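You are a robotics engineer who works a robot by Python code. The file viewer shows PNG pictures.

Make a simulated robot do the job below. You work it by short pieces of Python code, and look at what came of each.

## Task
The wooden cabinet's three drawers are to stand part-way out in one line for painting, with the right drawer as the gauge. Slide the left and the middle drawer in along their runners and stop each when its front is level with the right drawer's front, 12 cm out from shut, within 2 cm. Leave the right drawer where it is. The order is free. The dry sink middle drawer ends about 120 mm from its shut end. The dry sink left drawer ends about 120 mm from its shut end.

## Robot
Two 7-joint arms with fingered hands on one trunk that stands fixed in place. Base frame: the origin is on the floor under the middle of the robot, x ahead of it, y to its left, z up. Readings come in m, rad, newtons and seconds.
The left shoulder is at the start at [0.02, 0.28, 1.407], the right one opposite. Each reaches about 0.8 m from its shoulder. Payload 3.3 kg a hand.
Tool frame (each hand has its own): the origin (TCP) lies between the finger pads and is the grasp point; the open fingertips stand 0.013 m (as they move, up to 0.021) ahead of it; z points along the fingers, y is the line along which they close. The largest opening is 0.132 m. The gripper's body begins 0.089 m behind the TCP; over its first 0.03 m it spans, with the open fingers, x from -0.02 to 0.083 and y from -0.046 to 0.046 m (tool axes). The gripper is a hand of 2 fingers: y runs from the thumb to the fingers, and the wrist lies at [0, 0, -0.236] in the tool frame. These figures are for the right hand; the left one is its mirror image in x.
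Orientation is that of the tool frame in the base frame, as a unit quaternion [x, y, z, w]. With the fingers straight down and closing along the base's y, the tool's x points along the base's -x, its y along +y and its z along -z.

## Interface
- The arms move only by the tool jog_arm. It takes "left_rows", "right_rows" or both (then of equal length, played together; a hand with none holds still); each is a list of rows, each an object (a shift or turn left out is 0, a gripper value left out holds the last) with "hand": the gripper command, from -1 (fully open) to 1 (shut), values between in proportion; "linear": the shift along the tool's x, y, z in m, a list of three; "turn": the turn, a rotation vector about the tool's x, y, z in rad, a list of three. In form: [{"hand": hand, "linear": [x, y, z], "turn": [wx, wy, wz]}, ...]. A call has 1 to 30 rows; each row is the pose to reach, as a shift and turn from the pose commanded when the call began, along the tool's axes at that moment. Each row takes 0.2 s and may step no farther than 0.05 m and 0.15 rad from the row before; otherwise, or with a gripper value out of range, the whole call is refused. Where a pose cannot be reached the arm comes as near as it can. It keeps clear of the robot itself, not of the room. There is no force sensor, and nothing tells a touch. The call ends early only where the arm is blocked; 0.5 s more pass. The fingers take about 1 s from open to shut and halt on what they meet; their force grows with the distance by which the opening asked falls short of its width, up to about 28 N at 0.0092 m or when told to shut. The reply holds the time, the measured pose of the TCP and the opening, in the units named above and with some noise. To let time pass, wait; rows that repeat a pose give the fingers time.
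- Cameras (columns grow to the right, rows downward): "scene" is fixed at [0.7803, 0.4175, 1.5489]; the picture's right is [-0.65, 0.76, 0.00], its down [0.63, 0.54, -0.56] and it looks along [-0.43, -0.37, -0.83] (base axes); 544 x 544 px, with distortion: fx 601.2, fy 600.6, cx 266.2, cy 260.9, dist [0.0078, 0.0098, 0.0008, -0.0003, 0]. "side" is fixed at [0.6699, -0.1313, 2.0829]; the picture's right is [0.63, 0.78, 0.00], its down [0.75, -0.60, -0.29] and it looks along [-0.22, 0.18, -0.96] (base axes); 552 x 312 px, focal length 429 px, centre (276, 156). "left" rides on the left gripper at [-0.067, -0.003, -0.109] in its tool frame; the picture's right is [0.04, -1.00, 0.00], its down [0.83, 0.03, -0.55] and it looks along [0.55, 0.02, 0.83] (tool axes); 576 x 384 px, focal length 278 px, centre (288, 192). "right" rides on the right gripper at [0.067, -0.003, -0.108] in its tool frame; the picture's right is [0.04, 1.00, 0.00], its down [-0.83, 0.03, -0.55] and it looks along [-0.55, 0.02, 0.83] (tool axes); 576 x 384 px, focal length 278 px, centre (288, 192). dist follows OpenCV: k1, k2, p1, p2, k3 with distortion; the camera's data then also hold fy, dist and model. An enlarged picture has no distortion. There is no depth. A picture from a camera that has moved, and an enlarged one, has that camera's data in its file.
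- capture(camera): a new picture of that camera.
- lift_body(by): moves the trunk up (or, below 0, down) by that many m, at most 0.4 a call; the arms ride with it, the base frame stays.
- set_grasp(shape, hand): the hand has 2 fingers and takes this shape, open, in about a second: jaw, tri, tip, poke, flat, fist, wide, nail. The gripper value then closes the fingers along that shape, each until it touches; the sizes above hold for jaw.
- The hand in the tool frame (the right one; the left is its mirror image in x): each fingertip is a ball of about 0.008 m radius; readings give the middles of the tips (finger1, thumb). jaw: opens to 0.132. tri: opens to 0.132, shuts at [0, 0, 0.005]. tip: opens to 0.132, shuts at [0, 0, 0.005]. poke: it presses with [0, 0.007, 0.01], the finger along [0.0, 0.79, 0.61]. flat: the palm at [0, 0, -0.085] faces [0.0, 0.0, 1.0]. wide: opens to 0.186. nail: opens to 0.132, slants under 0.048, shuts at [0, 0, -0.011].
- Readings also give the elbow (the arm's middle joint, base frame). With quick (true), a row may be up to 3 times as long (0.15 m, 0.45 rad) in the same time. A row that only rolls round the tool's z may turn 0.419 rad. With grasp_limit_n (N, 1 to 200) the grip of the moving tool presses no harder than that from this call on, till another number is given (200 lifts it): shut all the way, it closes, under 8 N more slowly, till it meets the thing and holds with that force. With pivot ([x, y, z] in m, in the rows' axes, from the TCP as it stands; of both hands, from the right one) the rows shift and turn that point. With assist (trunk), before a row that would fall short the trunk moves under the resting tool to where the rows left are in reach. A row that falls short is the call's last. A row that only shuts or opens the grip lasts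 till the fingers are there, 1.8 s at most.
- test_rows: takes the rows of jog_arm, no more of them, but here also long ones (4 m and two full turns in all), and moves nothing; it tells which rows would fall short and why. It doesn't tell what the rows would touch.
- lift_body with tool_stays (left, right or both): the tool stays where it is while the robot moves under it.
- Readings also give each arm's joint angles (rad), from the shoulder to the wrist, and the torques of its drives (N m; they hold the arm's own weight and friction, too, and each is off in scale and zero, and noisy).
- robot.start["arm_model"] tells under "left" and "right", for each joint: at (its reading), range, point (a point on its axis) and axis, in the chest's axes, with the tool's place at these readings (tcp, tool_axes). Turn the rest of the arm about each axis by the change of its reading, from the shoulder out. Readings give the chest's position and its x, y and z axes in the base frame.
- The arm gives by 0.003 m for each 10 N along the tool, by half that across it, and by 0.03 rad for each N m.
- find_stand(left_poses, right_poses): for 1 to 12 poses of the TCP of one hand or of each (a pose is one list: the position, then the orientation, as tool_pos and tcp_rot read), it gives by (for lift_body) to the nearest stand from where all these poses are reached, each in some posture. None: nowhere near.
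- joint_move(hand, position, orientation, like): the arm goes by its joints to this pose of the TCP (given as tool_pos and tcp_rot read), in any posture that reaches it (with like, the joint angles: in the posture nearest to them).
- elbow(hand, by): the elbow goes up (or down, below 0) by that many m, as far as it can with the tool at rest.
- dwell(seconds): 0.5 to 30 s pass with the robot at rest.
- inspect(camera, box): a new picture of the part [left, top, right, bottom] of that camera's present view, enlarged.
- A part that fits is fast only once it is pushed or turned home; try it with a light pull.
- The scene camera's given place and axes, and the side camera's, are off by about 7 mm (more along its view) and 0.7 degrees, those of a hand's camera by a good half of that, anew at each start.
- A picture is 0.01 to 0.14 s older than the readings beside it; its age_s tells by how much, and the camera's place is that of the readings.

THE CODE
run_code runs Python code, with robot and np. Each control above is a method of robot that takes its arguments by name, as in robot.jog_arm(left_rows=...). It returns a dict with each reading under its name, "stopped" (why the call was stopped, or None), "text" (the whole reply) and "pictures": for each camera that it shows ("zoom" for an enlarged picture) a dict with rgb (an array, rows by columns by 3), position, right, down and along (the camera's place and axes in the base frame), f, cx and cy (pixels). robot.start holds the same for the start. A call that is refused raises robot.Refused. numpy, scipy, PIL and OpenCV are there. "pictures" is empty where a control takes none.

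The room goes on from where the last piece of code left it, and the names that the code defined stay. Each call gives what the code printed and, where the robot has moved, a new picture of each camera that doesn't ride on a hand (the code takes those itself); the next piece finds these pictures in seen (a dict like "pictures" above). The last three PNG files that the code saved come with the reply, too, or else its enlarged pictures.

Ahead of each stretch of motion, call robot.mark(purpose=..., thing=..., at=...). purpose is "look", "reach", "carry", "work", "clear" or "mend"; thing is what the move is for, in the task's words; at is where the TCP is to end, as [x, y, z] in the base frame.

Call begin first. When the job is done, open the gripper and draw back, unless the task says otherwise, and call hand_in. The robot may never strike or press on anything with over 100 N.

Request:
begin()

```text
The code runs in /workdir/runs/start0.
time_s: 0.0
left_tool_pos: [0.4079, 0.2361, 0.9929]
left_tcp_rot: [0.0, 1.0, 0.0, -0.001]
left_grip_width: 0.132
left_shape: jaw
left_fingertips: [[-0.0006, 0.0737, 0.0054], [-0.0003, -0.0741, 0.0052]]
left_joint angles: [0.379, 0.007, -0.206, 1.613, 0.204, -1.988, 1.573]
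left_joint torques: [11.05, -1.07, 0.24, 4.71, -0.15, 0.08, -0.04]
left_elbow: [0.154, 0.2764, 1.1472]
right_tool_pos: [0.3329, -0.0962, 0.9779]
right_tcp_rot: [0.001, 1.0, 0.0, 0.0]
right_grip_width: 0.1318
right_shape: jaw
right_fingertips: [[-0.0003, 0.0741, 0.005], [-0.0001, -0.0731, 0.0047]]
right_joint angles: [1.285, 0.126, -1.689, 1.536, -1.405, -0.279, 1.405]
right_joint torques: [11.97, -1.57, 7.13, 0.62, 0.06, 0.04, 0.11]
right_elbow: [0.3017, -0.2881, 1.3231]
trunk travel left (down, up): [-0.688, 0.073]
chest position: [0.0016, 0.0004, 1.4076]
chest axes: [[1.0, -0.0002, -0.0026], [0.0002, 1.0, -0.0002], [0.0026, 0.0002, 1.0]]
at 0 s; pictures: scene, side
```

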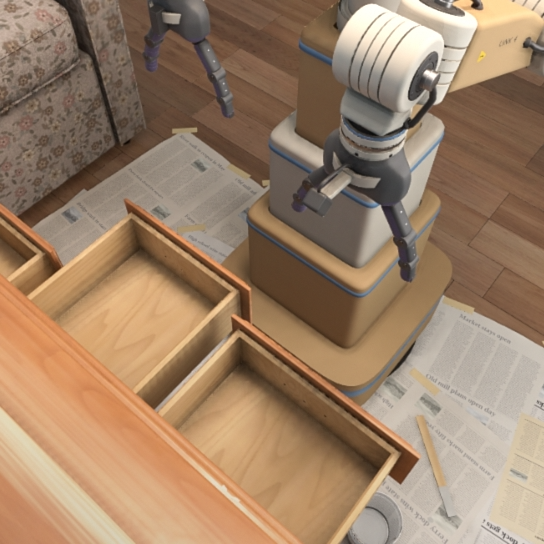

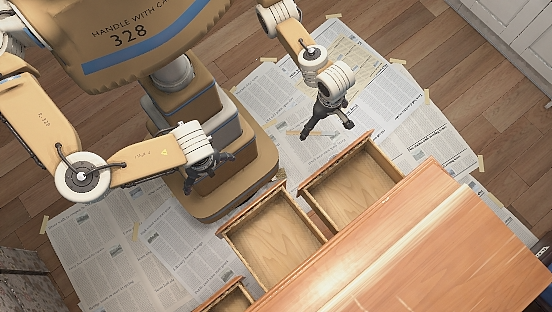

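```python
from PIL import Image
import json
print({k:(v if k not in ('pictures','text') else None) for k,v in robot.start.items()})
P={}
for c in ['scene','side','left','right']:
    r=robot.capture(camera=c)
    p=r['pictures'][c]; P[c]=p
    print(c,{k:v for k,v in p.items() if k!='rgb'})
    im=Image.fromarray(p['rgb']); im=im.resize((im.width*2,im.height*2),Image.LANCZOS); im.save(f'{c}0.png')
```

```text
{'stopped': None, 'text': None, 'time_s': 0.0, 'left_tool_pos': [0.4079, 0.2361, 0.9929], 'left_tcp_rot': [0.0, 1.0, 0.0, -0.001], 'left_grip_width': 0.132, 'left_shape': 'jaw', 'left_fingertips': [[-0.0006, 0.0737, 0.0054], [-0.0003, -0.0741, 0.0052]], 'left_joint angles': [0.379, 0.007, -0.206, 1.613, 0.204, -1.988, 1.573], 'left_joint torques': [11.05, -1.07, 0.24, 4.71, -0.15, 0.08, -0.04], 'left_elbow': [0.154, 0.2764, 1.1472], 'right_tool_pos': [0.3329, -0.0962, 0.9779], 'right_tcp_rot': [0.001, 1.0, 0.0, 0.0], 'right_grip_width': 0.1318, 'right_shape': 'jaw', 'right_fingertips': [[-0.0003, 0.0741, 0.005], [-0.0001, -0.0731, 0.0047]], 'right_joint angles': [1.285, 0.126, -1.689, 1.536, -1.405, -0.279, 1.405], 'right_joint torques': [11.97, -1.57, 7.13, 0.62, 0.06, 0.04, 0.11], 'right_elbow': [0.3017, -0.2881, 1.3231], 'trunk travel left (down, up)': [-0.688, 0.073], 'chest position': [0.0016, 0.0004, 1.4076], 'chest axes': [[1.0, -0.0002, -0.0026], [0.0002, 1.0, -0.0002], [0.0026, 0.0002, 1.0]], 'pictures': None, 'arm_model': {'left': {'at': [0.37891, 0.00733, -0.2056, 1.61181, 0.20351, -1.98828, 1.57307], 'range': [[-1.15192, 2.96706], [-0.40143, 2.56563], [-2.56563, 2.56563], [0.03491, 2.51327], [-1.46608, 1.46608], [-2.00713, 2.00713], [-3.00197, 3.00197]], 'point': [[0.0175, 0.2139, -0.0013], [0.0175, 0.28, -0.0013], [0.05, 0.2806, -0.0824], [0.1515, 0.2764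, -0.2614], [0.3399, 0.2359, -0.208], [0.4045, 0.2358, -0.1791], [0.4047, 0.2358, -0.2341]], 'axis': [[0.0, -1.0, -0.0002], [0.9284, -0.0001, 0.3716], [-0.3716, -0.0076, 0.9284], [-0.1868, -0.9789, -0.0828], [-0.4086, 0.0008, 0.9127], [-0.0024, -1.0, -0.0002], [-0.0034, -0.0002, 1.0]], 'slides': [False, False, False, False, False, False, False], 'tcp': [0.4053, 0.2358, -0.4154], 'tool_axes': [[-1.0, 0.0002, -0.0034], [0.0002, 1.0, 0.0002], [0.0034, 0.0002, -1.0]]}, 'right': {'at': [1.28526, 0.12549, -1.68896, 1.53589, -1.40551, -0.27908, 1.40464], 'range': [[-1.15192, 2.96706], [-0.40143, 2.56563], [-2.56563, 2.56563], [0.03491, 2.51327], [-1.46608, 1.46608], [-2.00713, 2.00713], [-3.00197, 3.00197]], 'point': [[0.0175, -0.2144, -0.0014], [0.0175, -0.2805, -0.0014], [0.1007, -0.2914, -0.0257], [0.2973, -0.289, -0.0865], [0.3479, -0.0994, -0.1254], [0.3288, -0.0961, -0.1935], [0.329, -0.0961, -0.2485]], 'axis': [[0.0, -1.0, -0.0002], [-0.28, 0.0002, -0.96], [0.9525, -0.1251, -0.2778], [0.2922, 0.1167, 0.9492], [0.9489, -0.1595, -0.2725], [0.166, 0.9861, 0.0009], [0.0031, 0.0004, -1.0]], 'slides': [False, False, False, False, False, False, False], 'tcp': [0.3296, -0.0961, -0.4298], 'tool_axes': [[-1.0, 0.0006, -0.0031], [0.0006, 1.0, 0.0004], [0.0031, 0.0004, -1.0]]}}}
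scene {'position': array([0.7803, 0.4175, 1.5489]), 'right': array([-0.649 ,  0.7608,  0.    ]), 'down': array([ 0.6278,  0.5355, -0.565 ]), 'along': array([-0.4298, -0.3666, -0.8251]), 'f': 601.2, 'cx': 266.2, 'cy': 260.9, 'fy': 600.6, 'dist': array([ 0.0078,  0.0098,  0.0008, -0.0003,  0.    ]), 'model': 'radial', 'age_s': 0.033}
side {'position': array([ 0.6699, -0.1313,  2.0829]), 'right': array([0.6258, 0.7799, 0.    ]), 'down': array([ 0.7471, -0.5995, -0.2872]), 'along': array([-0.224 ,  0.1798, -0.9579]), 'f': 428.6, 'cx': 276.0, 'cy': 156.0, 'age_s': 0.026}
left {'position': array([0.4764, 0.2335, 1.102 ]), 'right': array([-4.210e-02, -9.991e-01,  7.000e-04]), 'down': array([-0.8319,  0.0354,  0.5538]), 'along': array([-0.5534,  0.0227, -0.8326]), 'f': 277.5, 'cx': 288.0, 'cy': 192.0, 'age_s': 0.046}
right {'position': array([ 0.2665, -0.0978,  1.0878]), 'right': array([-4.040e-02,  9.992e-01,  2.000e-04]), 'down': array([0.8331, 0.0337, 0.552 ]), 'along': array([ 0.5516,  0.0225, -0.8337]), 'f': 277.5, 'cx': 288.0, 'cy': 192.0, 'age_s': 0.026}
at 0 s; pictures: side0.png, left0.png, right0.png
```

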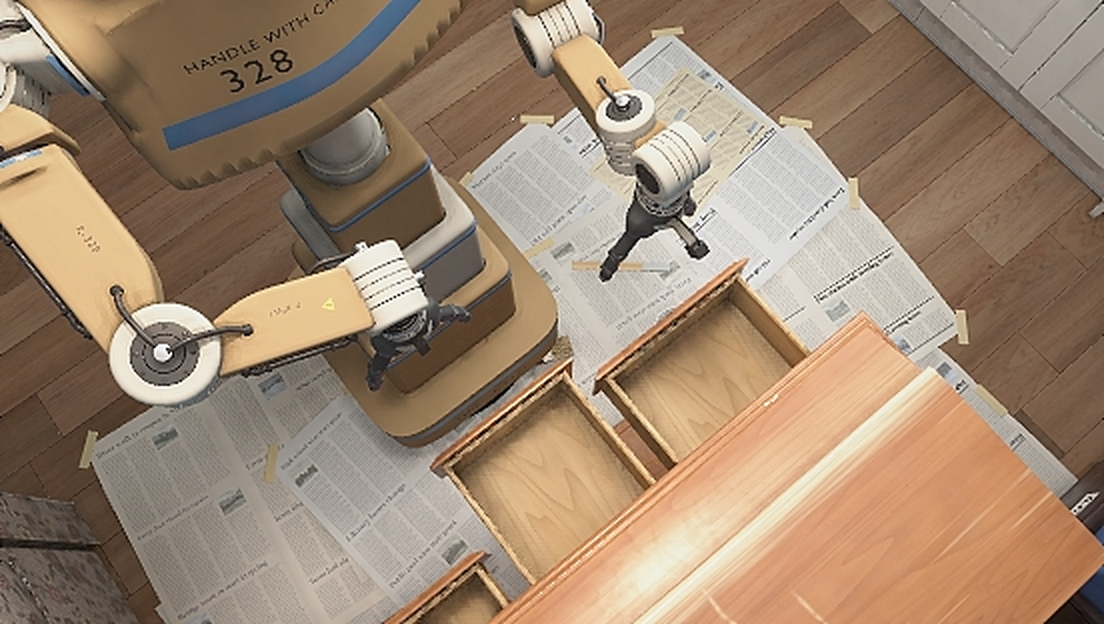

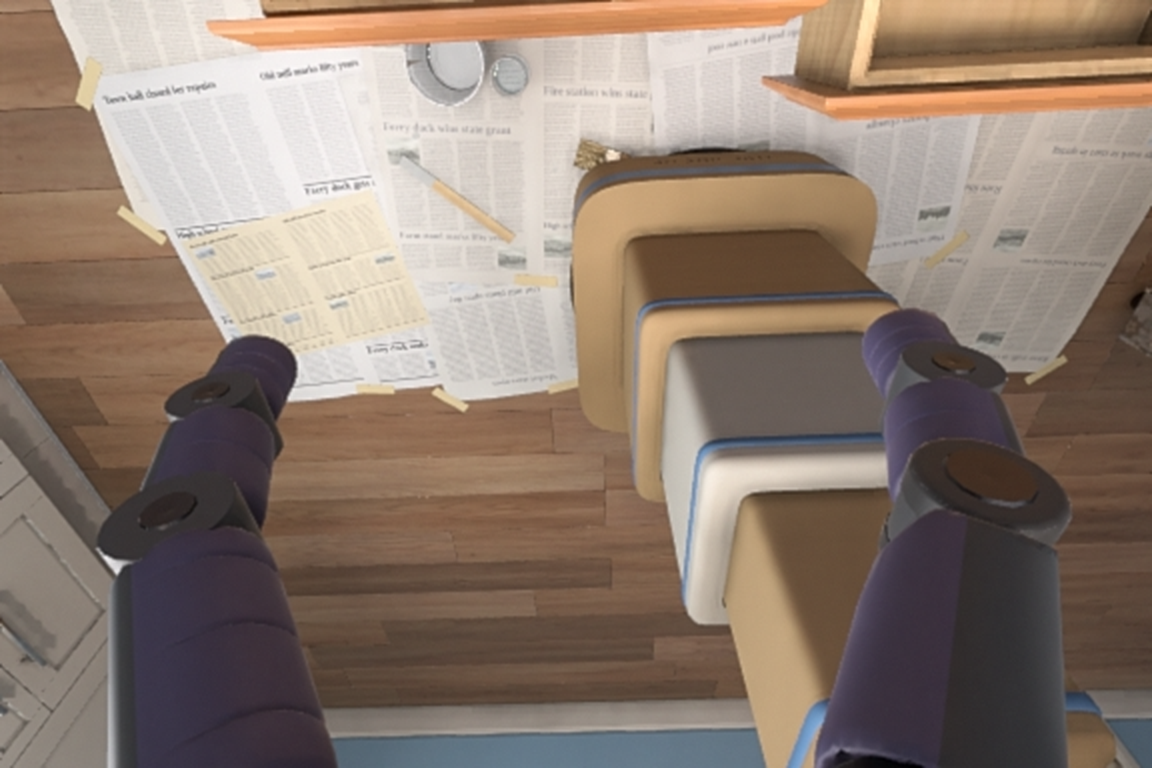

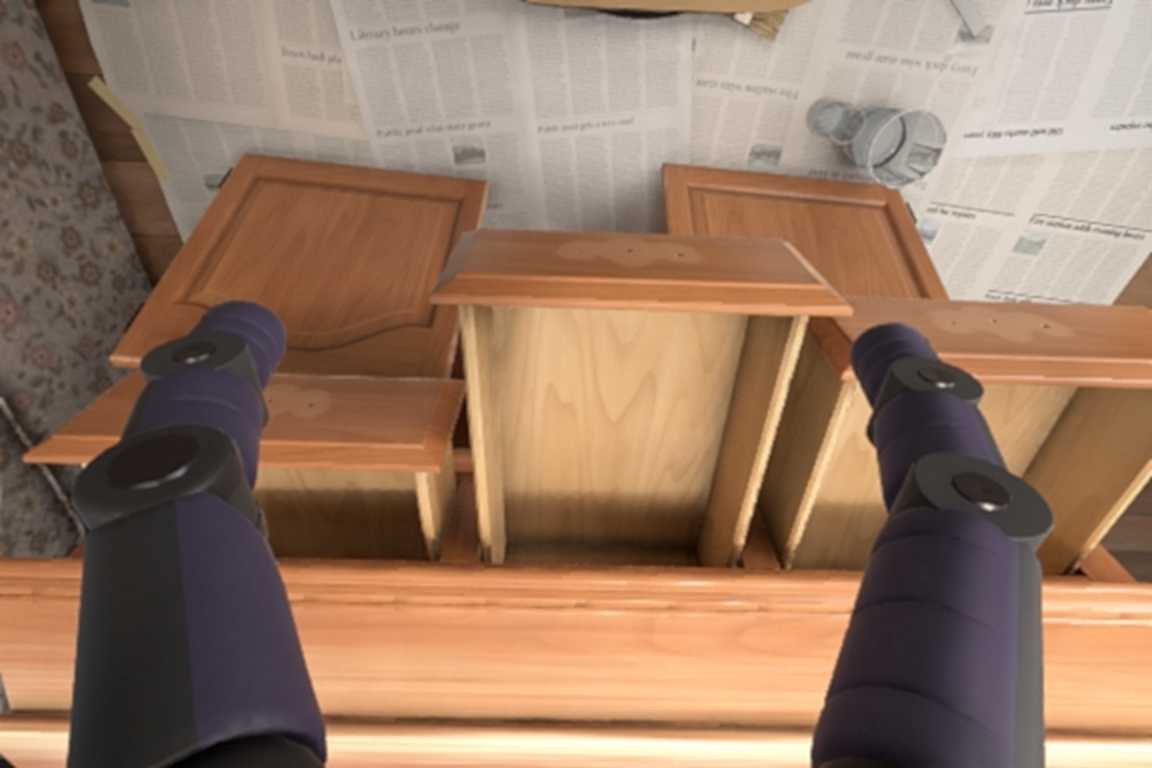

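```python
Z={}
def insp(name,cam,box):
    r=robot.inspect(camera=cam,box=box)
    p=r['pictures']['zoom']; Z[name]=p
    Image.fromarray(p['rgb']).save(name+'.png')
    print(name,p['rgb'].shape,{k:v for k,v in p.items() if k!='rgb'})
insp('sc1','scene',[0,170,170,340])
insp('sc2','scene',[180,240,300,360])
insp('sc3','scene',[340,400,460,520])
```

```text
sc1 (544, 544, 3) {'position': array([0.7803, 0.4175, 1.5489]), 'right': array([-0.649 ,  0.7608,  0.    ]), 'down': array([ 0.6278,  0.5355, -0.565 ]), 'along': array([-0.4298, -0.3666, -0.8251]), 'f': 1922.9, 'cx': 850.5, 'cy': 290.9, 'age_s': 0.033}
sc2 (544, 544, 3) {'position': array([0.7803, 0.4175, 1.5489]), 'right': array([-0.649 ,  0.7608,  0.    ]), 'down': array([ 0.6278,  0.5355, -0.565 ]), 'along': array([-0.4298, -0.3666, -0.8251]), 'f': 2724.1, 'cx': 390.7, 'cy': 94.7, 'age_s': 0.033}
sc3 (544, 544, 3) {'position': array([0.7803, 0.4175, 1.5489]), 'right': array([-0.649 ,  0.7608,  0.    ]), 'down': array([ 0.6278,  0.5355, -0.565 ]), 'along': array([-0.4298, -0.3666, -0.8251]), 'f': 2727.8, 'cx': -334.2, 'cy': -629.9, 'age_s': 0.033}
at 0 s; pictures: sc1.png, sc2.png, sc3.png
```

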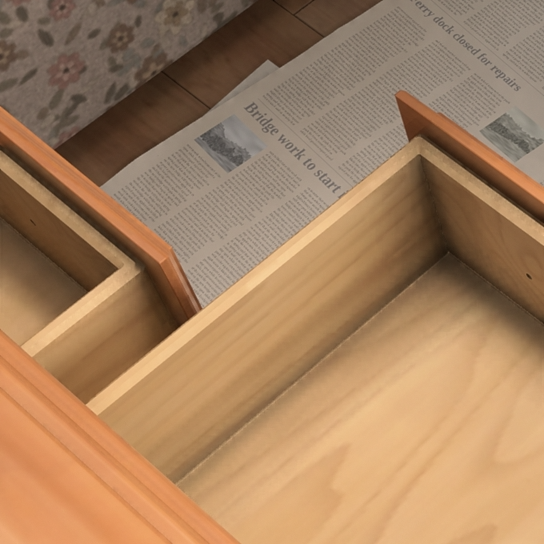

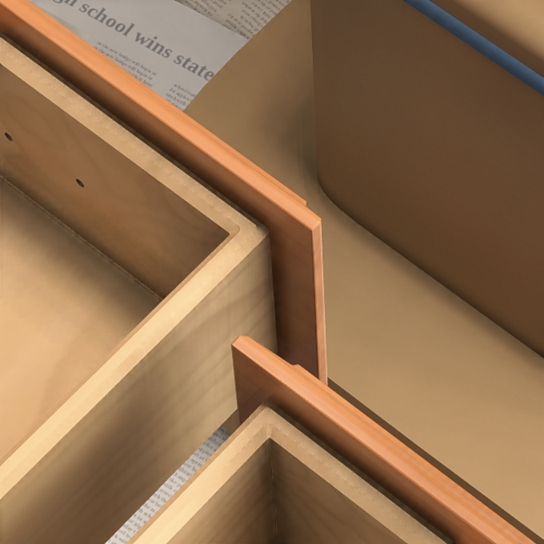

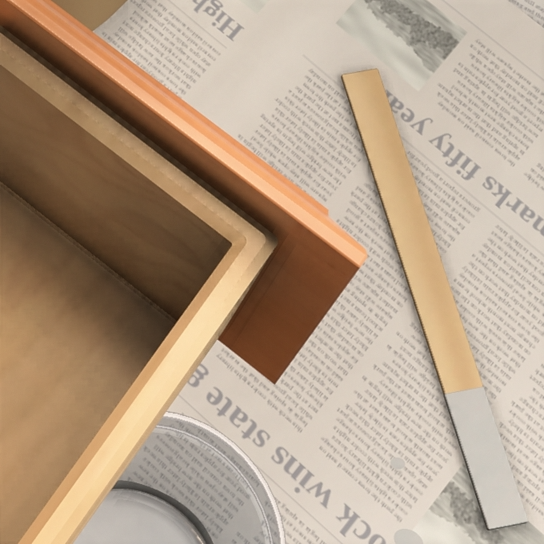

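```python
insp('si1','side',[180,215,290,312])
insp('si2','side',[255,150,345,240])
insp('si3','side',[340,110,450,200])
```

```text
si1 (312, 552, 3) {'position': array([ 0.6699, -0.1313,  2.0829]), 'right': array([0.6258, 0.7799, 0.    ]), 'down': array([ 0.7471, -0.5995, -0.2872]), 'along': array([-0.224 ,  0.1798, -0.9579]), 'f': 1378.6, 'cx': 407.9, 'cy': -189.8, 'age_s': 0.026}
si2 (312, 552, 3) {'position': array([ 0.6699, -0.1313,  2.0829]), 'right': array([0.6258, 0.7799, 0.    ]), 'down': array([ 0.7471, -0.5995, -0.2872]), 'along': array([-0.224 ,  0.1798, -0.9579]), 'f': 1485.8, 'cx': 192.8, 'cy': 20.8, 'age_s': 0.026}
si3 (312, 552, 3) {'position': array([ 0.6699, -0.1313,  2.0829]), 'right': array([0.6258, 0.7799, 0.    ]), 'down': array([ 0.7471, -0.5995, -0.2872]), 'along': array([-0.224 ,  0.1798, -0.9579]), 'f': 1485.8, 'cx': -136.5, 'cy': 159.5, 'age_s': 0.026}
at 0 s; pictures: si1.png, si2.png, si3.png
```

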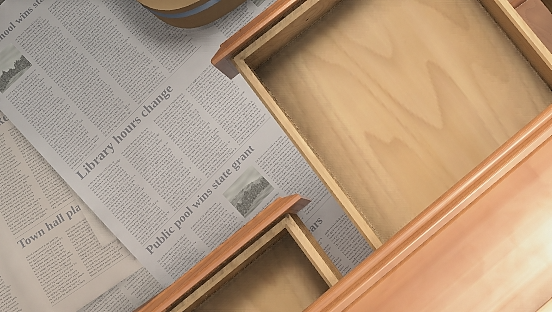

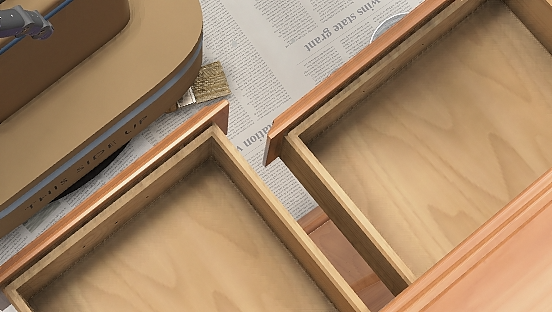

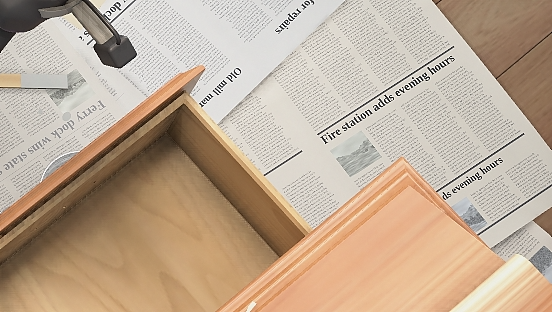

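```python
insp('r1','right',[190,90,310,170])
insp('r2','right',[360,100,510,200])
insp('r3','right',[130,160,280,290])
```

```text
r1 (384, 576, 3) {'position': array([ 0.2665, -0.0978,  1.0878]), 'right': array([-4.040e-02,  9.992e-01,  2.000e-04]), 'down': array([0.8331, 0.0337, 0.552 ]), 'along': array([ 0.5516,  0.0225, -0.8337]), 'f': 1332.2, 'cx': 470.4, 'cy': 489.6, 'age_s': 0.026}
r2 (384, 576, 3) {'position': array([ 0.2665, -0.0978,  1.0878]), 'right': array([-4.040e-02,  9.992e-01,  2.000e-04]), 'down': array([0.8331, 0.0337, 0.552 ]), 'along': array([ 0.5516,  0.0225, -0.8337]), 'f': 1065.8, 'cx': -276.5, 'cy': 353.3, 'age_s': 0.026}
r3 (384, 576, 3) {'position': array([ 0.2665, -0.0978,  1.0878]), 'right': array([-4.040e-02,  9.992e-01,  2.000e-04]), 'down': array([0.8331, 0.0337, 0.552 ]), 'along': array([ 0.5516,  0.0225, -0.8337]), 'f': 819.8, 'cx': 533.2, 'cy': 94.5, 'age_s': 0.026}
at 0 s; pictures: r1.png, r2.png, r3.png
```

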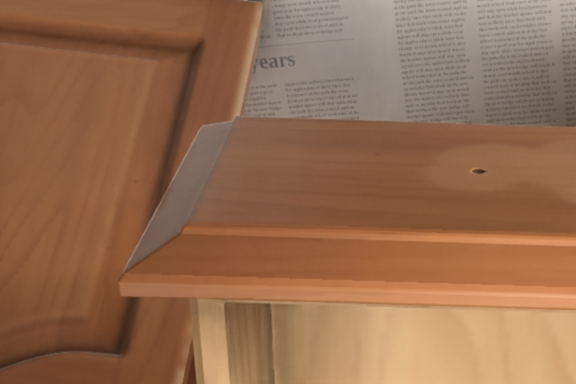

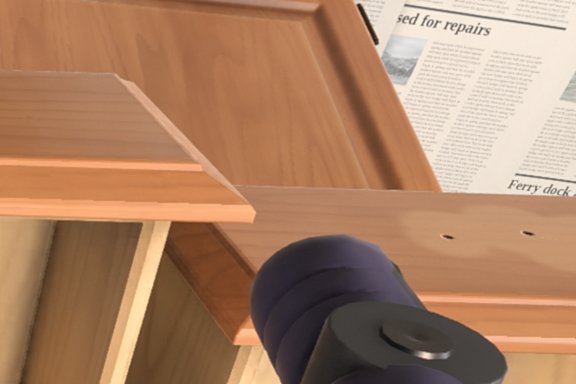

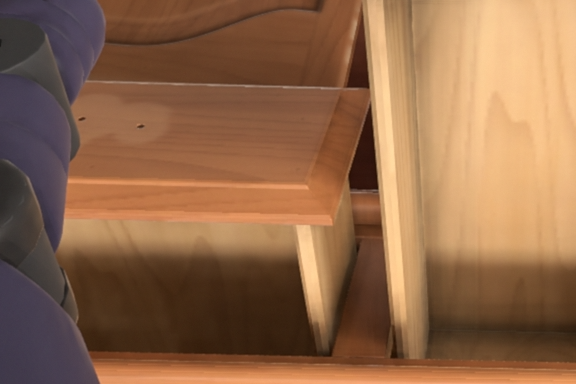

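```python
def ray(p,u,v):
    d=p['along']+p['right']*(u-p['cx'])/p['f']+p['down']*(v-p['cy'])/p.get('fy',p['f'])
    return np.array(p['position']),d/np.linalg.norm(d)
def tri(obs):
    A=np.zeros((3,3));b=np.zeros(3);R=[]
    for p,u,v in obs:
        if isinstance(p,str): p=Z[p] if p in Z else P[p]
        o,d=ray(p,u,v);M=np.eye(3)-np.outer(d,d);A+=M;b+=M@o;R.append((o,M))
    x=np.linalg.solve(A,b)
    return x.round(4),[round(float(np.linalg.norm(M@(x-o))),4) for o,M in R]
def onz(p,u,v,z):
    if isinstance(p,str): p=Z[p] if p in Z else P[p]
    o,d=ray(p,u,v);return (o+d*(z-o[2])/d[2]).round(4)
def proj(p,X):
    if isinstance(p,str): p=Z[p] if p in Z else P[p]
    q=np.array(X)-p['position'];w=q@p['along']
    return np.array([p['cx']+p['f']*(q@p['right'])/w,p['cy']+p['f']*(q@p['down'])/w])
# top back corners of the front panel
C={'M_r':[('sc1',395,94),('si1',214,64),('r1',120,296)],
   'M_l':[('sc2',314,226),('si2',229,104),('r2',253,222)],
   'L_r':[('sc2',232,344),('si2',271,138),('r2',235,345)],
   'L_l':[('sc3',361,266),('si3',205,68),('left',208/2,21/2)],
   'R_l':[('sc1',162,261),('si1',300,199),('r3',331,225)]}
for k,o in C.items():
    print(k,tri(o),tri(o[:2]),tri([o[0],o[2]]),tri(o[1:]))
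print('M_r left cam',tri([('sc2',314,226),('left',763/2,78/2)]))
for z in [0.76,0.78,0.8]:
    print(z)
    for k,o in C.items(): print(k,[onz(*q,z) for q in o])
```

```text
M_r (array([ 0.4337, -0.1888,  0.761 ]), [0.0091, 0.0093, 0.0088]) (array([ 0.4436, -0.1822,  0.7847]), [0.0023, 0.0023]) (array([ 0.429 , -0.1921,  0.761 ]), [0.0073, 0.0073]) (array([ 0.4365, -0.1883,  0.7378]), [0.0036, 0.0036])
M_l (array([0.4319, 0.0894, 0.7593]), [0.0077, 0.0117, 0.0085]) (array([0.443 , 0.0911, 0.7844]), [0.0047, 0.0047]) (array([0.4248, 0.0856, 0.7613]), [0.0042, 0.0042]) (array([0.4366, 0.1009, 0.7335]), [0.0038, 0.0038])
L_r (array([0.4822, 0.0991, 0.7582]), [0.0077, 0.0101, 0.0079]) (array([0.4915, 0.1003, 0.7829]), [0.0035, 0.0035]) (array([0.4758, 0.0953, 0.7598]), [0.0049, 0.0049]) (array([0.4872, 0.1093, 0.7375]), [0.0027, 0.0027])
L_l (array([0.4856, 0.4196, 0.771 ]), [0.0044, 0.0084, 0.0047]) (array([0.4918, 0.4175, 0.7872]), [0.005, 0.005]) (array([0.4807, 0.4193, 0.768 ]), [0.0011, 0.0011]) (array([0.4839, 0.4496, 0.7081]), [0.0023, 0.0023])
R_l (array([ 0.5833, -0.1991,  0.7575]), [0.009, 0.0079, 0.0075]) (array([ 0.5884, -0.1936,  0.7793]), [0.0035, 0.0035]) (array([ 0.5784, -0.2007,  0.7588]), [0.0069, 0.0069]) (array([ 0.5891, -0.1978,  0.7415]), [0.0015, 0.0015])
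M_r left cam (array([0.4577, 0.1363, 0.8385]), [0.0204, 0.0204])
0.76
M_r [array([ 0.4303, -0.2011,  0.76  ]), array([ 0.4415, -0.184 ,  0.76  ]), array([ 0.4247, -0.1857,  0.76  ])]
M_l [array([0.4274, 0.0822, 0.76  ]), array([0.4432, 0.0931, 0.76  ]), array([0.4224, 0.0894, 0.76  ])]
L_r [array([0.4793, 0.0919, 0.76  ]), array([0.4916, 0.1029, 0.76  ]), array([0.4722, 0.0985, 0.76  ])]
L_l [array([0.4766, 0.42  , 0.76  ]), array([0.4924, 0.4258, 0.76  ]), array([0.4817, 0.4229, 0.76  ])]
R_l [array([ 0.5801, -0.2081,  0.76  ]), array([ 0.5906, -0.1954,  0.76  ]), array([ 0.5716, -0.1939,  0.76  ])]
0.78
M_r [array([ 0.4392, -0.1855,  0.78  ]), array([ 0.445 , -0.1832,  0.78  ]), array([ 0.4151, -0.1804,  0.78  ])]
M_l [array([0.4364, 0.0907, 0.78  ]), array([0.4466, 0.0897, 0.78  ]), array([0.4129, 0.0779, 0.78  ])]
L_r [array([0.4869, 0.1001, 0.78  ]), array([0.4943, 0.0993, 0.78  ]), array([0.4596, 0.0865, 0.78  ])]
L_l [array([0.4843, 0.4199, 0.78  ]), array([0.4951, 0.4174, 0.78  ]), array([0.4814, 0.4118, 0.78  ])]
R_l [array([ 0.5851, -0.1922,  0.78  ]), array([ 0.5918, -0.1944,  0.78  ]), array([ 0.553, -0.188,  0.78 ])]
0.8
M_r [array([ 0.4481, -0.1698,  0.8   ]), array([ 0.4484, -0.1824,  0.8   ]), array([ 0.4054, -0.175 ,  0.8   ])]
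M_l [array([0.4453, 0.0992, 0.8   ]), array([0.45  , 0.0863, 0.8   ]), array([0.4034, 0.0665, 0.8   ])]
L_r [array([0.4946, 0.1084, 0.8   ]), array([0.497 , 0.0958, 0.8   ]), array([0.4471, 0.0745, 0.8   ])]
L_l [array([0.492 , 0.4199, 0.8   ]), array([0.4977, 0.409 , 0.8   ]), array([0.4811, 0.4008, 0.8   ])]
R_l [array([ 0.5902, -0.1764,  0.8   ]), array([ 0.593 , -0.1934,  0.8   ]), array([ 0.5344, -0.1821,  0.8   ])]
at 0 s; pictures: none, as the robot has not moved
```

```python
from scipy.optimize import least_squares
from scipy.spatial.transform import Rotation as Rot
camof={'sc':'scene','si':'side','r1':'right','r2':'right','r3':'right','le':'left','ri':'right'}
def camkey(n): return camof[n[:2]]
cams=['scene','side','left','right']
sig={'scene':(0.006,0.009),'side':(0.006,0.009),'left':(0.003,0.006),'right':(0.003,0.006)}
def adj(p,d):
    R=Rot.from_rotvec(d[3:]).as_matrix();q=dict(p)
    q['position']=p['position']+d[:3]
    for k in('right','down','along'): q[k]=R@p[k]
    return q
C['R_r']=[('right',24/2,462/2)]
C['M_l'].append(('left',829/2,113/2)); C['M_l'].pop()
names=list(C)
def model(x):
    # z, yaw, xM,xL,xR, ys
    z,yaw,xM,xL,xR=x[:5]; ys=x[5:5+len(names)]
    out={}
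    for n,y in zip(names,ys):
        x0={'M':xM,'L':xL,'R':xR}[n[0]]
        out[n]=np.array([x0*np.cos(yaw)-y*np.sin(yaw),x0*np.sin(yaw)+y*np.cos(yaw),z])
    return out
def res(x):
    X=model(x);n0=5+len(names);r=[]
    D={c:x[n0+6*i:n0+6*i+6] for i,c in enumerate(cams)}
    for n,o in C.items():
        for pn,u,v in o:
            p=Z[pn] if pn in Z else P[pn]
            q=adj(p,D[camkey(pn)])
            dist=np.linalg.norm(X[n]-q['position'])
            r+=list((proj(q,X[n])-[u,v])/p['f']*dist/0.0012)
    for c in cams:
        r+=list(D[c][:3]/sig[c][0])+list(D[c][3:]/sig[c][1])
    return np.array(r)
x0=np.r_[0.765,0,0.43,0.48,0.58,[-0.19,0.09,0.1,0.42,-0.2,-0.52],np.zeros(24)]
s=least_squares(res,x0)
print(s.x[:11].round(4),s.cost); print(s.x[11:].reshape(4,6).round(4))
cov=np.linalg.inv(s.jac.T@s.jac);print(np.sqrt(np.diag(cov))[:5].round(4))
X=model(s.x);print(X)
D={c:s.x[11+6*i:17+6*i] for i,c in enumerate(cams)}
def onx(p,u,v,x):
    o,d=ray(p,u,v);return (o+d*(x-o[0])/d[0]).round(4)
r1=adj(Z['r1'],D['right'])
print('front of top edge',onz(r1,120,281,s.x[0]))
for xx in (0.405,0.41,0.415):
    print(xx,'panel top',onx(r1,182,233,xx),'panel bottom',onx(r1,236,117,xx),'hole',onx(r1,478,171,xx))
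sc3=adj(Z['sc3'],D['scene']);print('bottom back L',onx(sc3,276,384,X['L_l'][0]))
def quat(a):
    a=np.radians(a)
    return Rot.from_matrix(np.array([[-np.cos(a),0,-np.sin(a)],[0,1,0],[np.sin(a),0,-np.cos(a)]]).T).as_quat()
for a in (25,35,45):
    q=list(quat(a))
    print(a,robot.find_stand(left_poses=[[0.43,0.26,0.71]+q,[0.56,0.26,0.71]+q],right_poses=[[0.38,-0.05,0.71]+q,[0.56,-0.05,0.71]+q])['text'])
```

```text
[ 0.7541  0.0034  0.43    0.4805  0.5796 -0.1897  0.0906  0.0998  0.4261
 -0.1996 -0.5286] 4.4656379657292256
[[-0.001   0.0013 -0.0053  0.0066 -0.0041 -0.0057]
 [-0.0015 -0.0017  0.003  -0.0002  0.0062  0.0043]
 [-0.0016  0.0007  0.0004  0.0012  0.0022  0.0013]
 [ 0.0022 -0.0006  0.0002  0.0006 -0.0026 -0.0038]]
[0.0048 0.0049 0.0026 0.0027 0.0029]
{'M_r': array([ 0.43068559, -0.18824072,  0.75413415]), 'M_l': array([0.42974179, 0.09204995, 0.75413415]), 'L_r': array([0.4801915 , 0.10138567, 0.75413415]), 'L_l': array([0.47909272, 0.42770272, 0.75413415]), 'R_l': array([ 0.5802785 , -0.19760478,  0.75413415]), 'R_r': array([ 0.58138647, -0.5266522 ,  0.75413415])}
front of top edge [ 0.4261 -0.188   0.7541]
0.405 panel top [ 0.405  -0.1667  0.7693] panel bottom [ 0.405  -0.1663  0.6773] hole [ 0.405  -0.0909  0.7174]
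0.41 panel top [ 0.41   -0.1692  0.7576] panel bottom [ 0.41   -0.1688  0.6623] hole [ 0.41   -0.0907  0.7038]
0.415 panel top [ 0.415  -0.1717  0.7459] panel bottom [ 0.415  -0.1713  0.6472] hole [ 0.415  -0.0904  0.6902]
bottom back L [0.4791 0.4289 0.6213]
25 by: -0.5
35 by: -0.3
45 by: -0.4
at 0 s; pictures: scene, side
```

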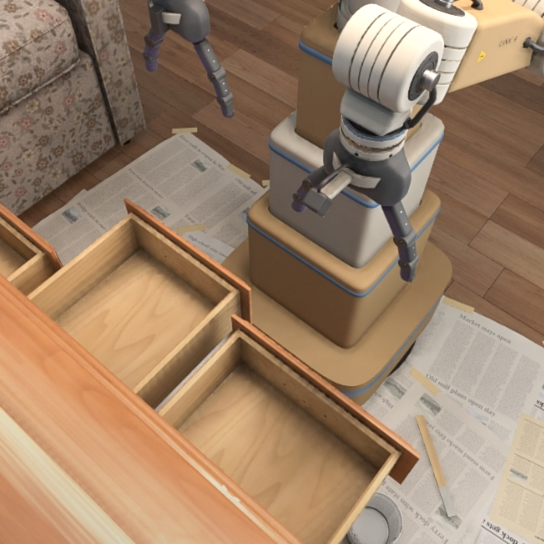

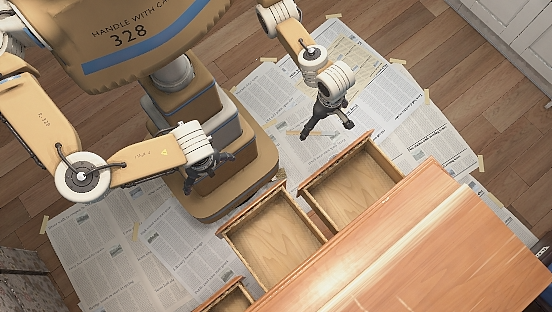

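```python
from scipy.spatial.transform import Slerp
def rows_for(pos,rot,way):
    # way: list of (pos, quat, hand)
    R0=Rot.from_quat(rot);out=[]
    for p,q,h in way:
        row={'linear':[float(v) for v in R0.inv().apply(np.array(p)-pos)],'turn':[float(v) for v in (R0.inv()*Rot.from_quat(q)).as_rotvec()]}
        if h is not None: row['hand']=float(h)
        out.append(row)
    return out
def seg(p0,q0,p1,q1,n,h=None,ease=True):
    sl=Slerp([0,1],Rot.from_quat([q0,q1]));o=[]
    for i in range(1,n+1):
        t=i/n
        if ease: t=0.5*t+0.5*(0.5-0.5*np.cos(np.pi*t))
        o.append((np.array(p0)*(1-t)+np.array(p1)*t,sl(t).as_quat(),h))
    return o
S=robot.start
for by in (0.22,0.26,0.30):
  for a in (25,35):
    for side,pre,end in (('left',[0.435,0.262,0.70],[0.57,0.262,0.70]),('right',[0.385,-0.05,0.70],[0.57,-0.05,0.70])):
        p0=np.array(S[side+'_tool_pos']);q0=S[side+'_tcp_rot']
        up=np.array([0,0,by])
        w=seg(p0,q0,pre+up,quat(a),8,1)+seg(pre+up,quat(a),end+up,quat(a),8,1)
        r=robot.test_rows(**{side+'_rows':rows_for(p0,q0,w)})
        print(by,a,side,r['text'][:400].replace('\n',' | '))
```

```text
0.22 25 left every row is in reach | left fingertips at the last pose, as now bent (base frame): [[0.572, 0.336, 0.915], [0.572, 0.187, 0.915]]
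0.22 25 right right hand would fall short: row 14, 15, 16 (row 14: the arm would meet the robot's body; short by 0.011 m and 0.0 rad; the last pose is in reach with the trunk moved by -0.15 m; with assist the robot looks for a place from which the rows are in reach) | right fingertips at the last pose, as now bent (base frame): [[0.571, 0.025, 0.916], [0.571, -0.123, 0.916]]
0.22 35 left every row is in reach | left fingertips at the last pose, as now bent (base frame): [[0.573, 0.336, 0.915], [0.573, 0.187, 0.915]]
0.22 35 right every row is in reach | right fingertips at the last pose, as now bent (base frame): [[0.572, 0.025, 0.916], [0.572, -0.123, 0.916]]
0.26 25 left every row is in reach | left fingertips at the last pose, as now bent (base frame): [[0.572, 0.336, 0.955], [0.572, 0.187, 0.955]]
0.26 25 right right hand would fall short: row 15 (row 15: the arm would meet the robot's body; short by 0.01 m and 0.0 rad; the last pose is in reach with the trunk moved by -0.1 m; with assist the robot looks for a place from which the rows are in reach) | right fingertips at the last pose, as now bent (base frame): [[0.571, 0.025, 0.956], [0.571, -0.123, 0.956]]
0.26 35 left every row is in reach | left fingertips at the last pose, as now bent (base frame): [[0.573, 0.336, 0.955], [0.573, 0.187, 0.955]]
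0.26 35 right every row is in reach | right fingertips at the last pose, as now bent (base frame): [[0.572, 0.025, 0.956], [0.572, -0.123, 0.956]]
0.3 25 left every row is in reach | left fingertips at the last pose, as now bent (base frame): [[0.572, 0.336, 0.995], [0.572, 0.187, 0.995]]
0.3 25 right right hand would fall short: row 16 (row 16: the arm would meet the robot's body; short by 0.01 m and 0.0 rad; another posture of the arm reaches the last pose; with assist the robot looks for a place from which the rows are in reach) | right fingertips at the last pose, as now bent (base frame): [[0.571, 0.025, 0.996], [0.571, -0.123, 0.996]]
0.3 35 left every row is in reach | left fingertips at the last pose, as now bent (base frame): [[0.573, 0.336, 0.995], [0.573, 0.187, 0.995]]
0.3 35 right every row is in reach | right fingertips at the last pose, as now bent (base frame): [[0.572, 0.025, 0.996], [0.572, -0.123, 0.996]]
at 0 s; pictures: scene, side
```

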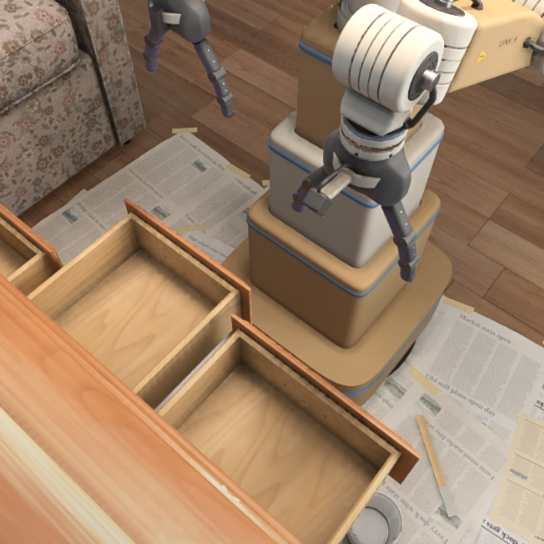

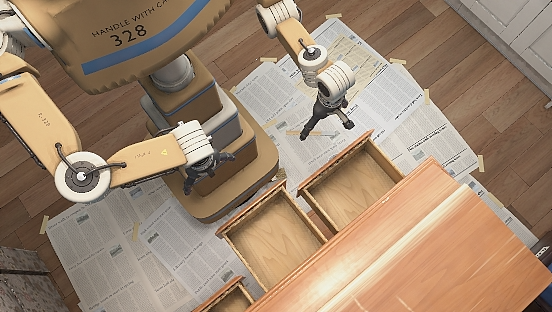

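```python
robot.mark(purpose='reach',thing='middle drawer and left drawer fronts',at=[0.333,-0.096,0.748])
r=robot.lift_body(by=-0.23)
print(r['text'])
last=r
def cap(name,c,save=True):
    r=robot.capture(camera=c);p=r['pictures'][c];Z[name]=p
    if save:
        im=Image.fromarray(p['rgb']); im.resize((im.width*2,im.height*2),Image.LANCZOS).save(name+'.png')
    return r
cap('ri1','right');cap('le1','left')
```

```text
time_s: 3.4
left_tool_pos: [0.4077, 0.2365, 0.7629]
left_tcp_rot: [0.0, 1.0, 0.0, -0.001]
left_grip_width: 0.132
left_shape: jaw
left_fingertips: [[-0.0006, 0.0737, 0.0054], [-0.0003, -0.0741, 0.0052]]
left_joint angles: [0.408, 0.058, -0.304, 1.632, 0.393, -2.009, 1.475]
left_joint torques: [10.62, -1.26, 0.65, 4.37, -0.21, 0.15, -0.06]
left_elbow: [0.1586, 0.2899, 0.9163]
right_tool_pos: [0.3329, -0.0951, 0.7488]
right_tcp_rot: [0.002, 1.0, 0.0, 0.0]
right_grip_width: 0.1318
right_shape: jaw
right_fingertips: [[-0.0003, 0.0741, 0.005], [-0.0001, -0.0731, 0.0047]]
right_joint angles: [1.272, 0.131, -1.632, 1.552, -1.459, -0.325, 1.412]
right_joint torques: [11.26, -2.09, 6.81, 0.74, 0.13, -0.03, 0.07]
right_elbow: [0.3043, -0.2908, 1.0806]
trunk travel left (down, up): [-0.458, 0.303]
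chest position: [0.0074, 0.0006, 1.1803]
chest axes: [[0.9995, 0.0, -0.0322], [0.0, 1.0, -0.0002], [0.0322, 0.0002, 0.9995]]
at 3 s; pictures: scene, side, ri1.png, le1.png
```

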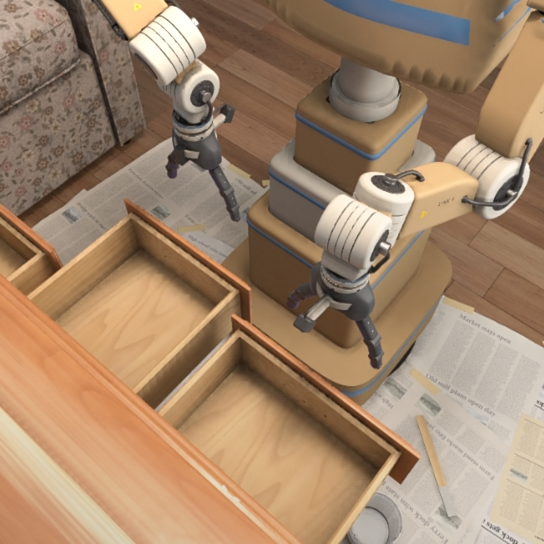

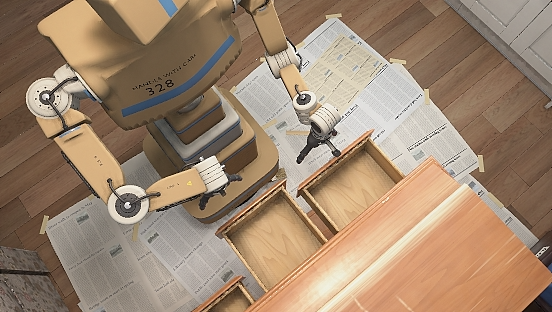

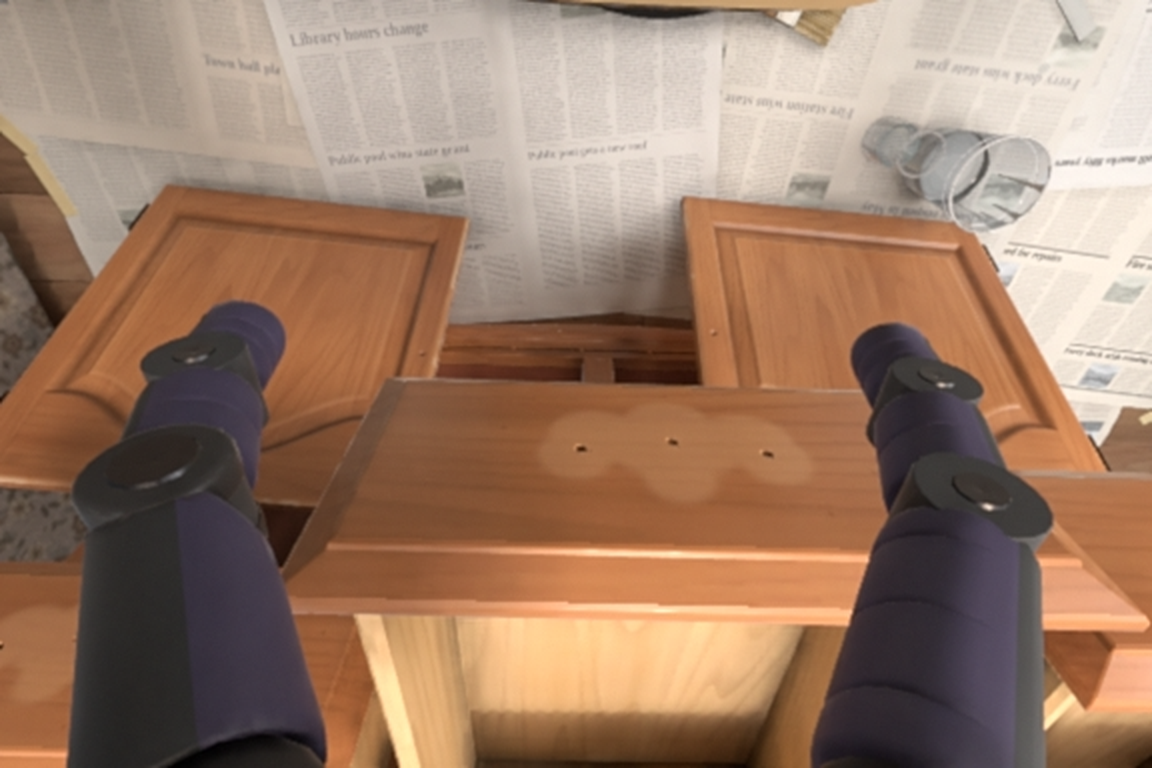

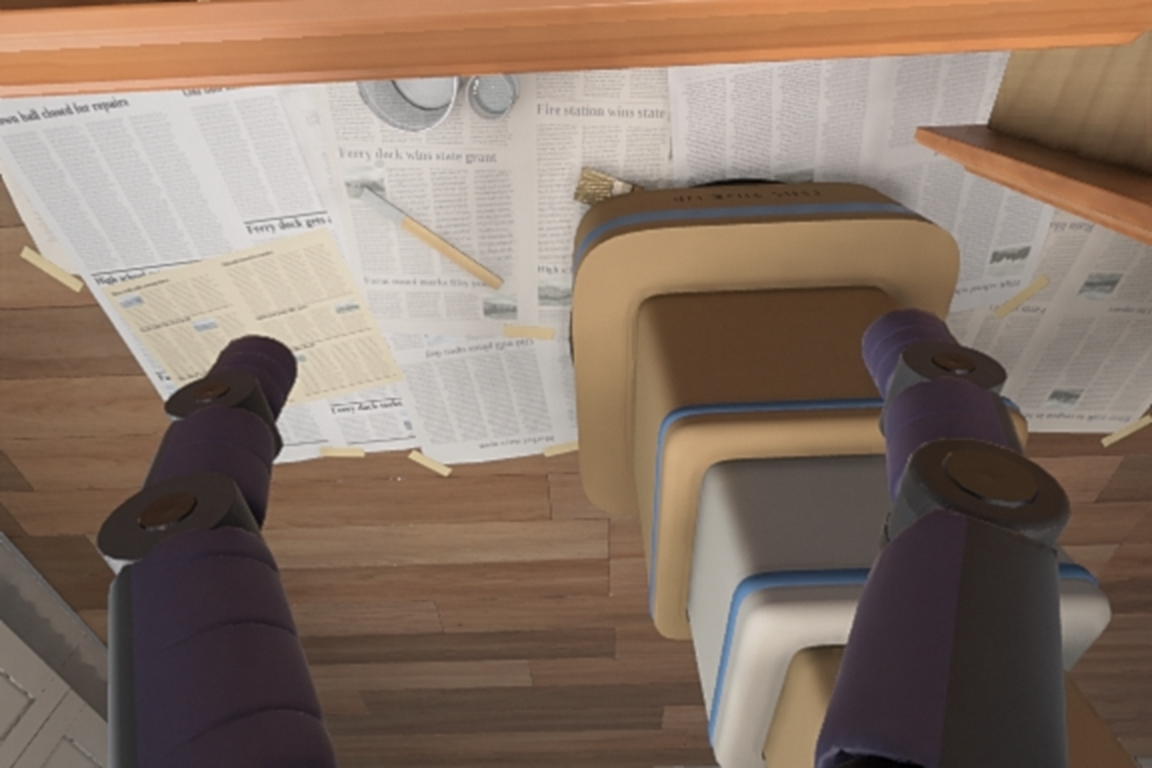

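```python
holes1=[(581/2,448/2),(672/2,441/2),(767/2,454/2)]
holes0=[(579/2,253/2),(629/2,250/2),(682/2,255/2)]
for a,b in zip(holes0,holes1): print(tri([('right',*a),('ri1',*b)]))
print('hole r1',tri([('r1',478,171),('ri1',*holes1[0])]))
print('M_l top back',tri([('r2',253,222),('ri1',1146/2,630/2)]))
print('L_r top back',tri([('r2',235,345),('ri1',1088/2,709/2)]))
print('panel top r',tri([('r1',182,233),('ri1',329/2,547/2)]))
print('panel bottom r',tri([('r1',236,117),('ri1',402/2,378/2)]))
print('R hole',tri([('r3',140,126),('ri1',76/2,637/2)]),tri([('r3',82,118),('ri1',0/2,645/2)]))
print('M bottom l corner left cam', tri([('left',763/2,78/2),('le1',916/2,129/2)]))
p0=np.array(last['right_tool_pos']);q0=last['right_tcp_rot']
for a in (35,40):
  for side,pre,end in (('left',[0.435,0.262,0.70],[0.575,0.262,0.70]),('right',[0.385,-0.05,0.70],[0.575,-0.05,0.70])):
    p0=np.array(last[side+'_tool_pos']);q0=last[side+'_tcp_rot']
    w=seg(p0,q0,pre,quat(a),8,1)+seg(pre,quat(a),end,quat(a),12,1)
    r=robot.test_rows(**{side+'_rows':rows_for(p0,q0,w)})
    print(a,side,r['text'][:400].replace('\n',' | '))
```

```text
(array([ 0.4179, -0.0902,  0.6764]), [0.0009, 0.0009])
(array([ 0.4156, -0.0513,  0.6725]), [0.0007, 0.0007])
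(array([ 0.4162, -0.0111,  0.678 ]), [0.001, 0.001])
hole r1 (array([ 0.4155, -0.0902,  0.6793]), [0.001, 0.001])
M_l top back (array([0.4268, 0.0953, 0.7501]), [0.0005, 0.0005])
L_r top back (array([0.4784, 0.105 , 0.7496]), [0.0004, 0.0004])
panel top r (array([ 0.4163, -0.1744,  0.7341]), [0.0014, 0.0014])
panel bottom r (array([ 0.4148, -0.1749,  0.6338]), [0.0027, 0.0027])
R hole (array([ 0.541 , -0.3245,  0.701 ]), [0.0157, 0.0157]) (array([ 0.5299, -0.3482,  0.7116]), [0.0139, 0.0139])
M bottom l corner left cam (array([0.4302, 0.0923, 0.6203]), [0.0, 0.0])
35 left every row is in reach | left fingertips at the last pose, as now bent (base frame): [[0.578, 0.335, 0.695], [0.578, 0.186, 0.695]]
35 right right hand would fall short: row 20 (row 20: the arm would meet the robot's body; short by 0.008 m and 0.0 rad; another posture of the arm reaches the last pose; with assist the robot looks for a place from which the rows are in reach) | right fingertips at the last pose, as now bent (base frame): [[0.576, 0.024, 0.695], [0.577, -0.124, 0.695]]
40 left every row is in reach | left fingertips at the last pose, as now bent (base frame): [[0.578, 0.335, 0.696], [0.578, 0.186, 0.696]]
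40 right every row is in reach | right fingertips at the last pose, as now bent (base frame): [[0.577, 0.024, 0.695], [0.577, -0.124, 0.695]]
at 3 s; pictures: scene, side
```

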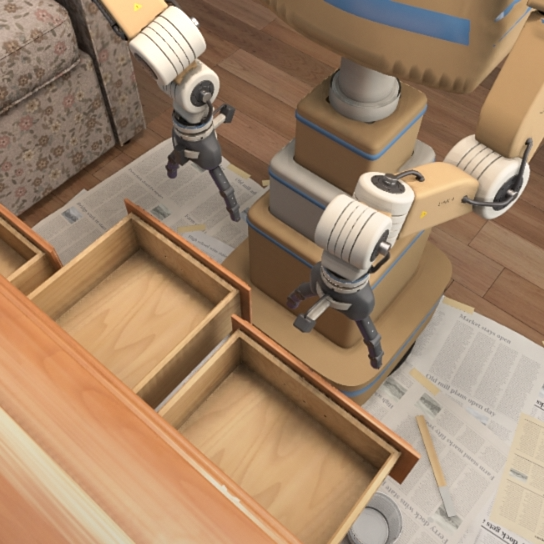

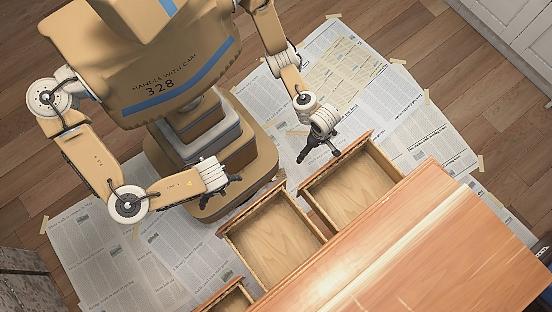

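```python
qa=quat(40)
def bez(p0,q0,pc,p1,q1,n,h,nturn):
    sl=Slerp([0,1],Rot.from_quat([q0,q1]));o=[]
    p0,pc,p1=map(np.array,(p0,pc,p1))
    for i in range(1,n+1):
        s=i/n; t=1-(1-s)**1.6
        u=min(1,i/nturn); u=0.6*u+0.4*(0.5-0.5*np.cos(np.pi*u))
        o.append(((1-t)**2*p0+2*t*(1-t)*pc+t*t*p1,sl(u).as_quat(),h))
    return o
p0=np.array(last['right_tool_pos']);q0=last['right_tcp_rot']
goal=[0.412,-0.048,0.70]
w=bez(p0,q0,[0.345,-0.048,0.70],goal,qa,11,1,7)
for a in w: print(a[0].round(3))
rows=rows_for(p0,q0,w)
t=robot.test_rows(right_rows=rows)['text'];print(t)
if t.startswith('every row'):
    robot.mark(purpose='reach',thing='middle drawer front',at=goal)
    last=robot.jog_arm(right_rows=rows);print(last['text'])
    cap('ri2','right')
    insp('sc2b','scene',[180,240,300,360])
```

```text
[ 0.337 -0.083  0.736]
[ 0.344 -0.073  0.726]
[ 0.351 -0.065  0.718]
[ 0.36  -0.059  0.711]
[ 0.369 -0.055  0.707]
[ 0.378 -0.052  0.704]
[ 0.388 -0.05   0.702]
[ 0.396 -0.049  0.701]
[ 0.403 -0.048  0.7  ]
[ 0.409 -0.048  0.7  ]
[ 0.412 -0.048  0.7  ]
every row is in reach
right fingertips at the last pose, as now bent (base frame): [[0.414, 0.025, 0.695], [0.414, -0.123, 0.695]]
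time_s: 6.1
left_tool_pos: [0.4089, 0.2373, 0.7638]
left_tcp_rot: [0.0, 1.0, 0.0, -0.001]
left_grip_width: 0.132
left_shape: jaw
left_fingertips: [[-0.0006, 0.0737, 0.0054], [-0.0003, -0.0741, 0.0052]]
left_joint angles: [0.41, 0.058, -0.304, 1.63, 0.393, -2.009, 1.475]
left_joint torques: [11.18, -0.87, 0.58, 4.77, -0.12, 0.05, -0.01]
left_elbow: [0.1586, 0.2899, 0.9163]
right_tool_pos: [0.41, -0.0478, 0.6999]
right_tcp_rot: [-0.003, 0.941, 0.001, 0.338]
right_grip_width: 0.0864
right_shape: jaw
right_fingertips: [[-0.0002, 0.046, 0.0042], [0.0, -0.0611, 0.0048]]
right_joint angles: [1.18, -0.099, -2.07, 1.422, -1.012, -1.042, 1.496]
right_joint torques: [12.66, -1.82, 6.26, -0.84, 0.03, -1.34, 0.03]
right_elbow: [0.2837, -0.2251, 1.0469]
right joints allow a turn about the tool's z of: [4.538, -0.873]
trunk travel left (down, up): [-0.458, 0.303]
chest position: [0.0084, -0.0003, 1.1789]
chest axes: [[0.9995, 0.0, -0.0321], [0.0, 1.0, -0.0004], [0.0321, 0.0004, 0.9995]]
sc2b (544, 544, 3) {'position': array([0.7803, 0.4175, 1.5489]), 'right': array([-0.649 ,  0.7608,  0.    ]), 'down': array([ 0.6278,  0.5355, -0.565 ]), 'along': array([-0.4298, -0.3666, -0.8251]), 'f': 2724.1, 'cx': 390.7, 'cy': 94.7, 'age_s': 0.047}
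at 6 s; pictures: scene, side, ri2.png, sc2b.png
```

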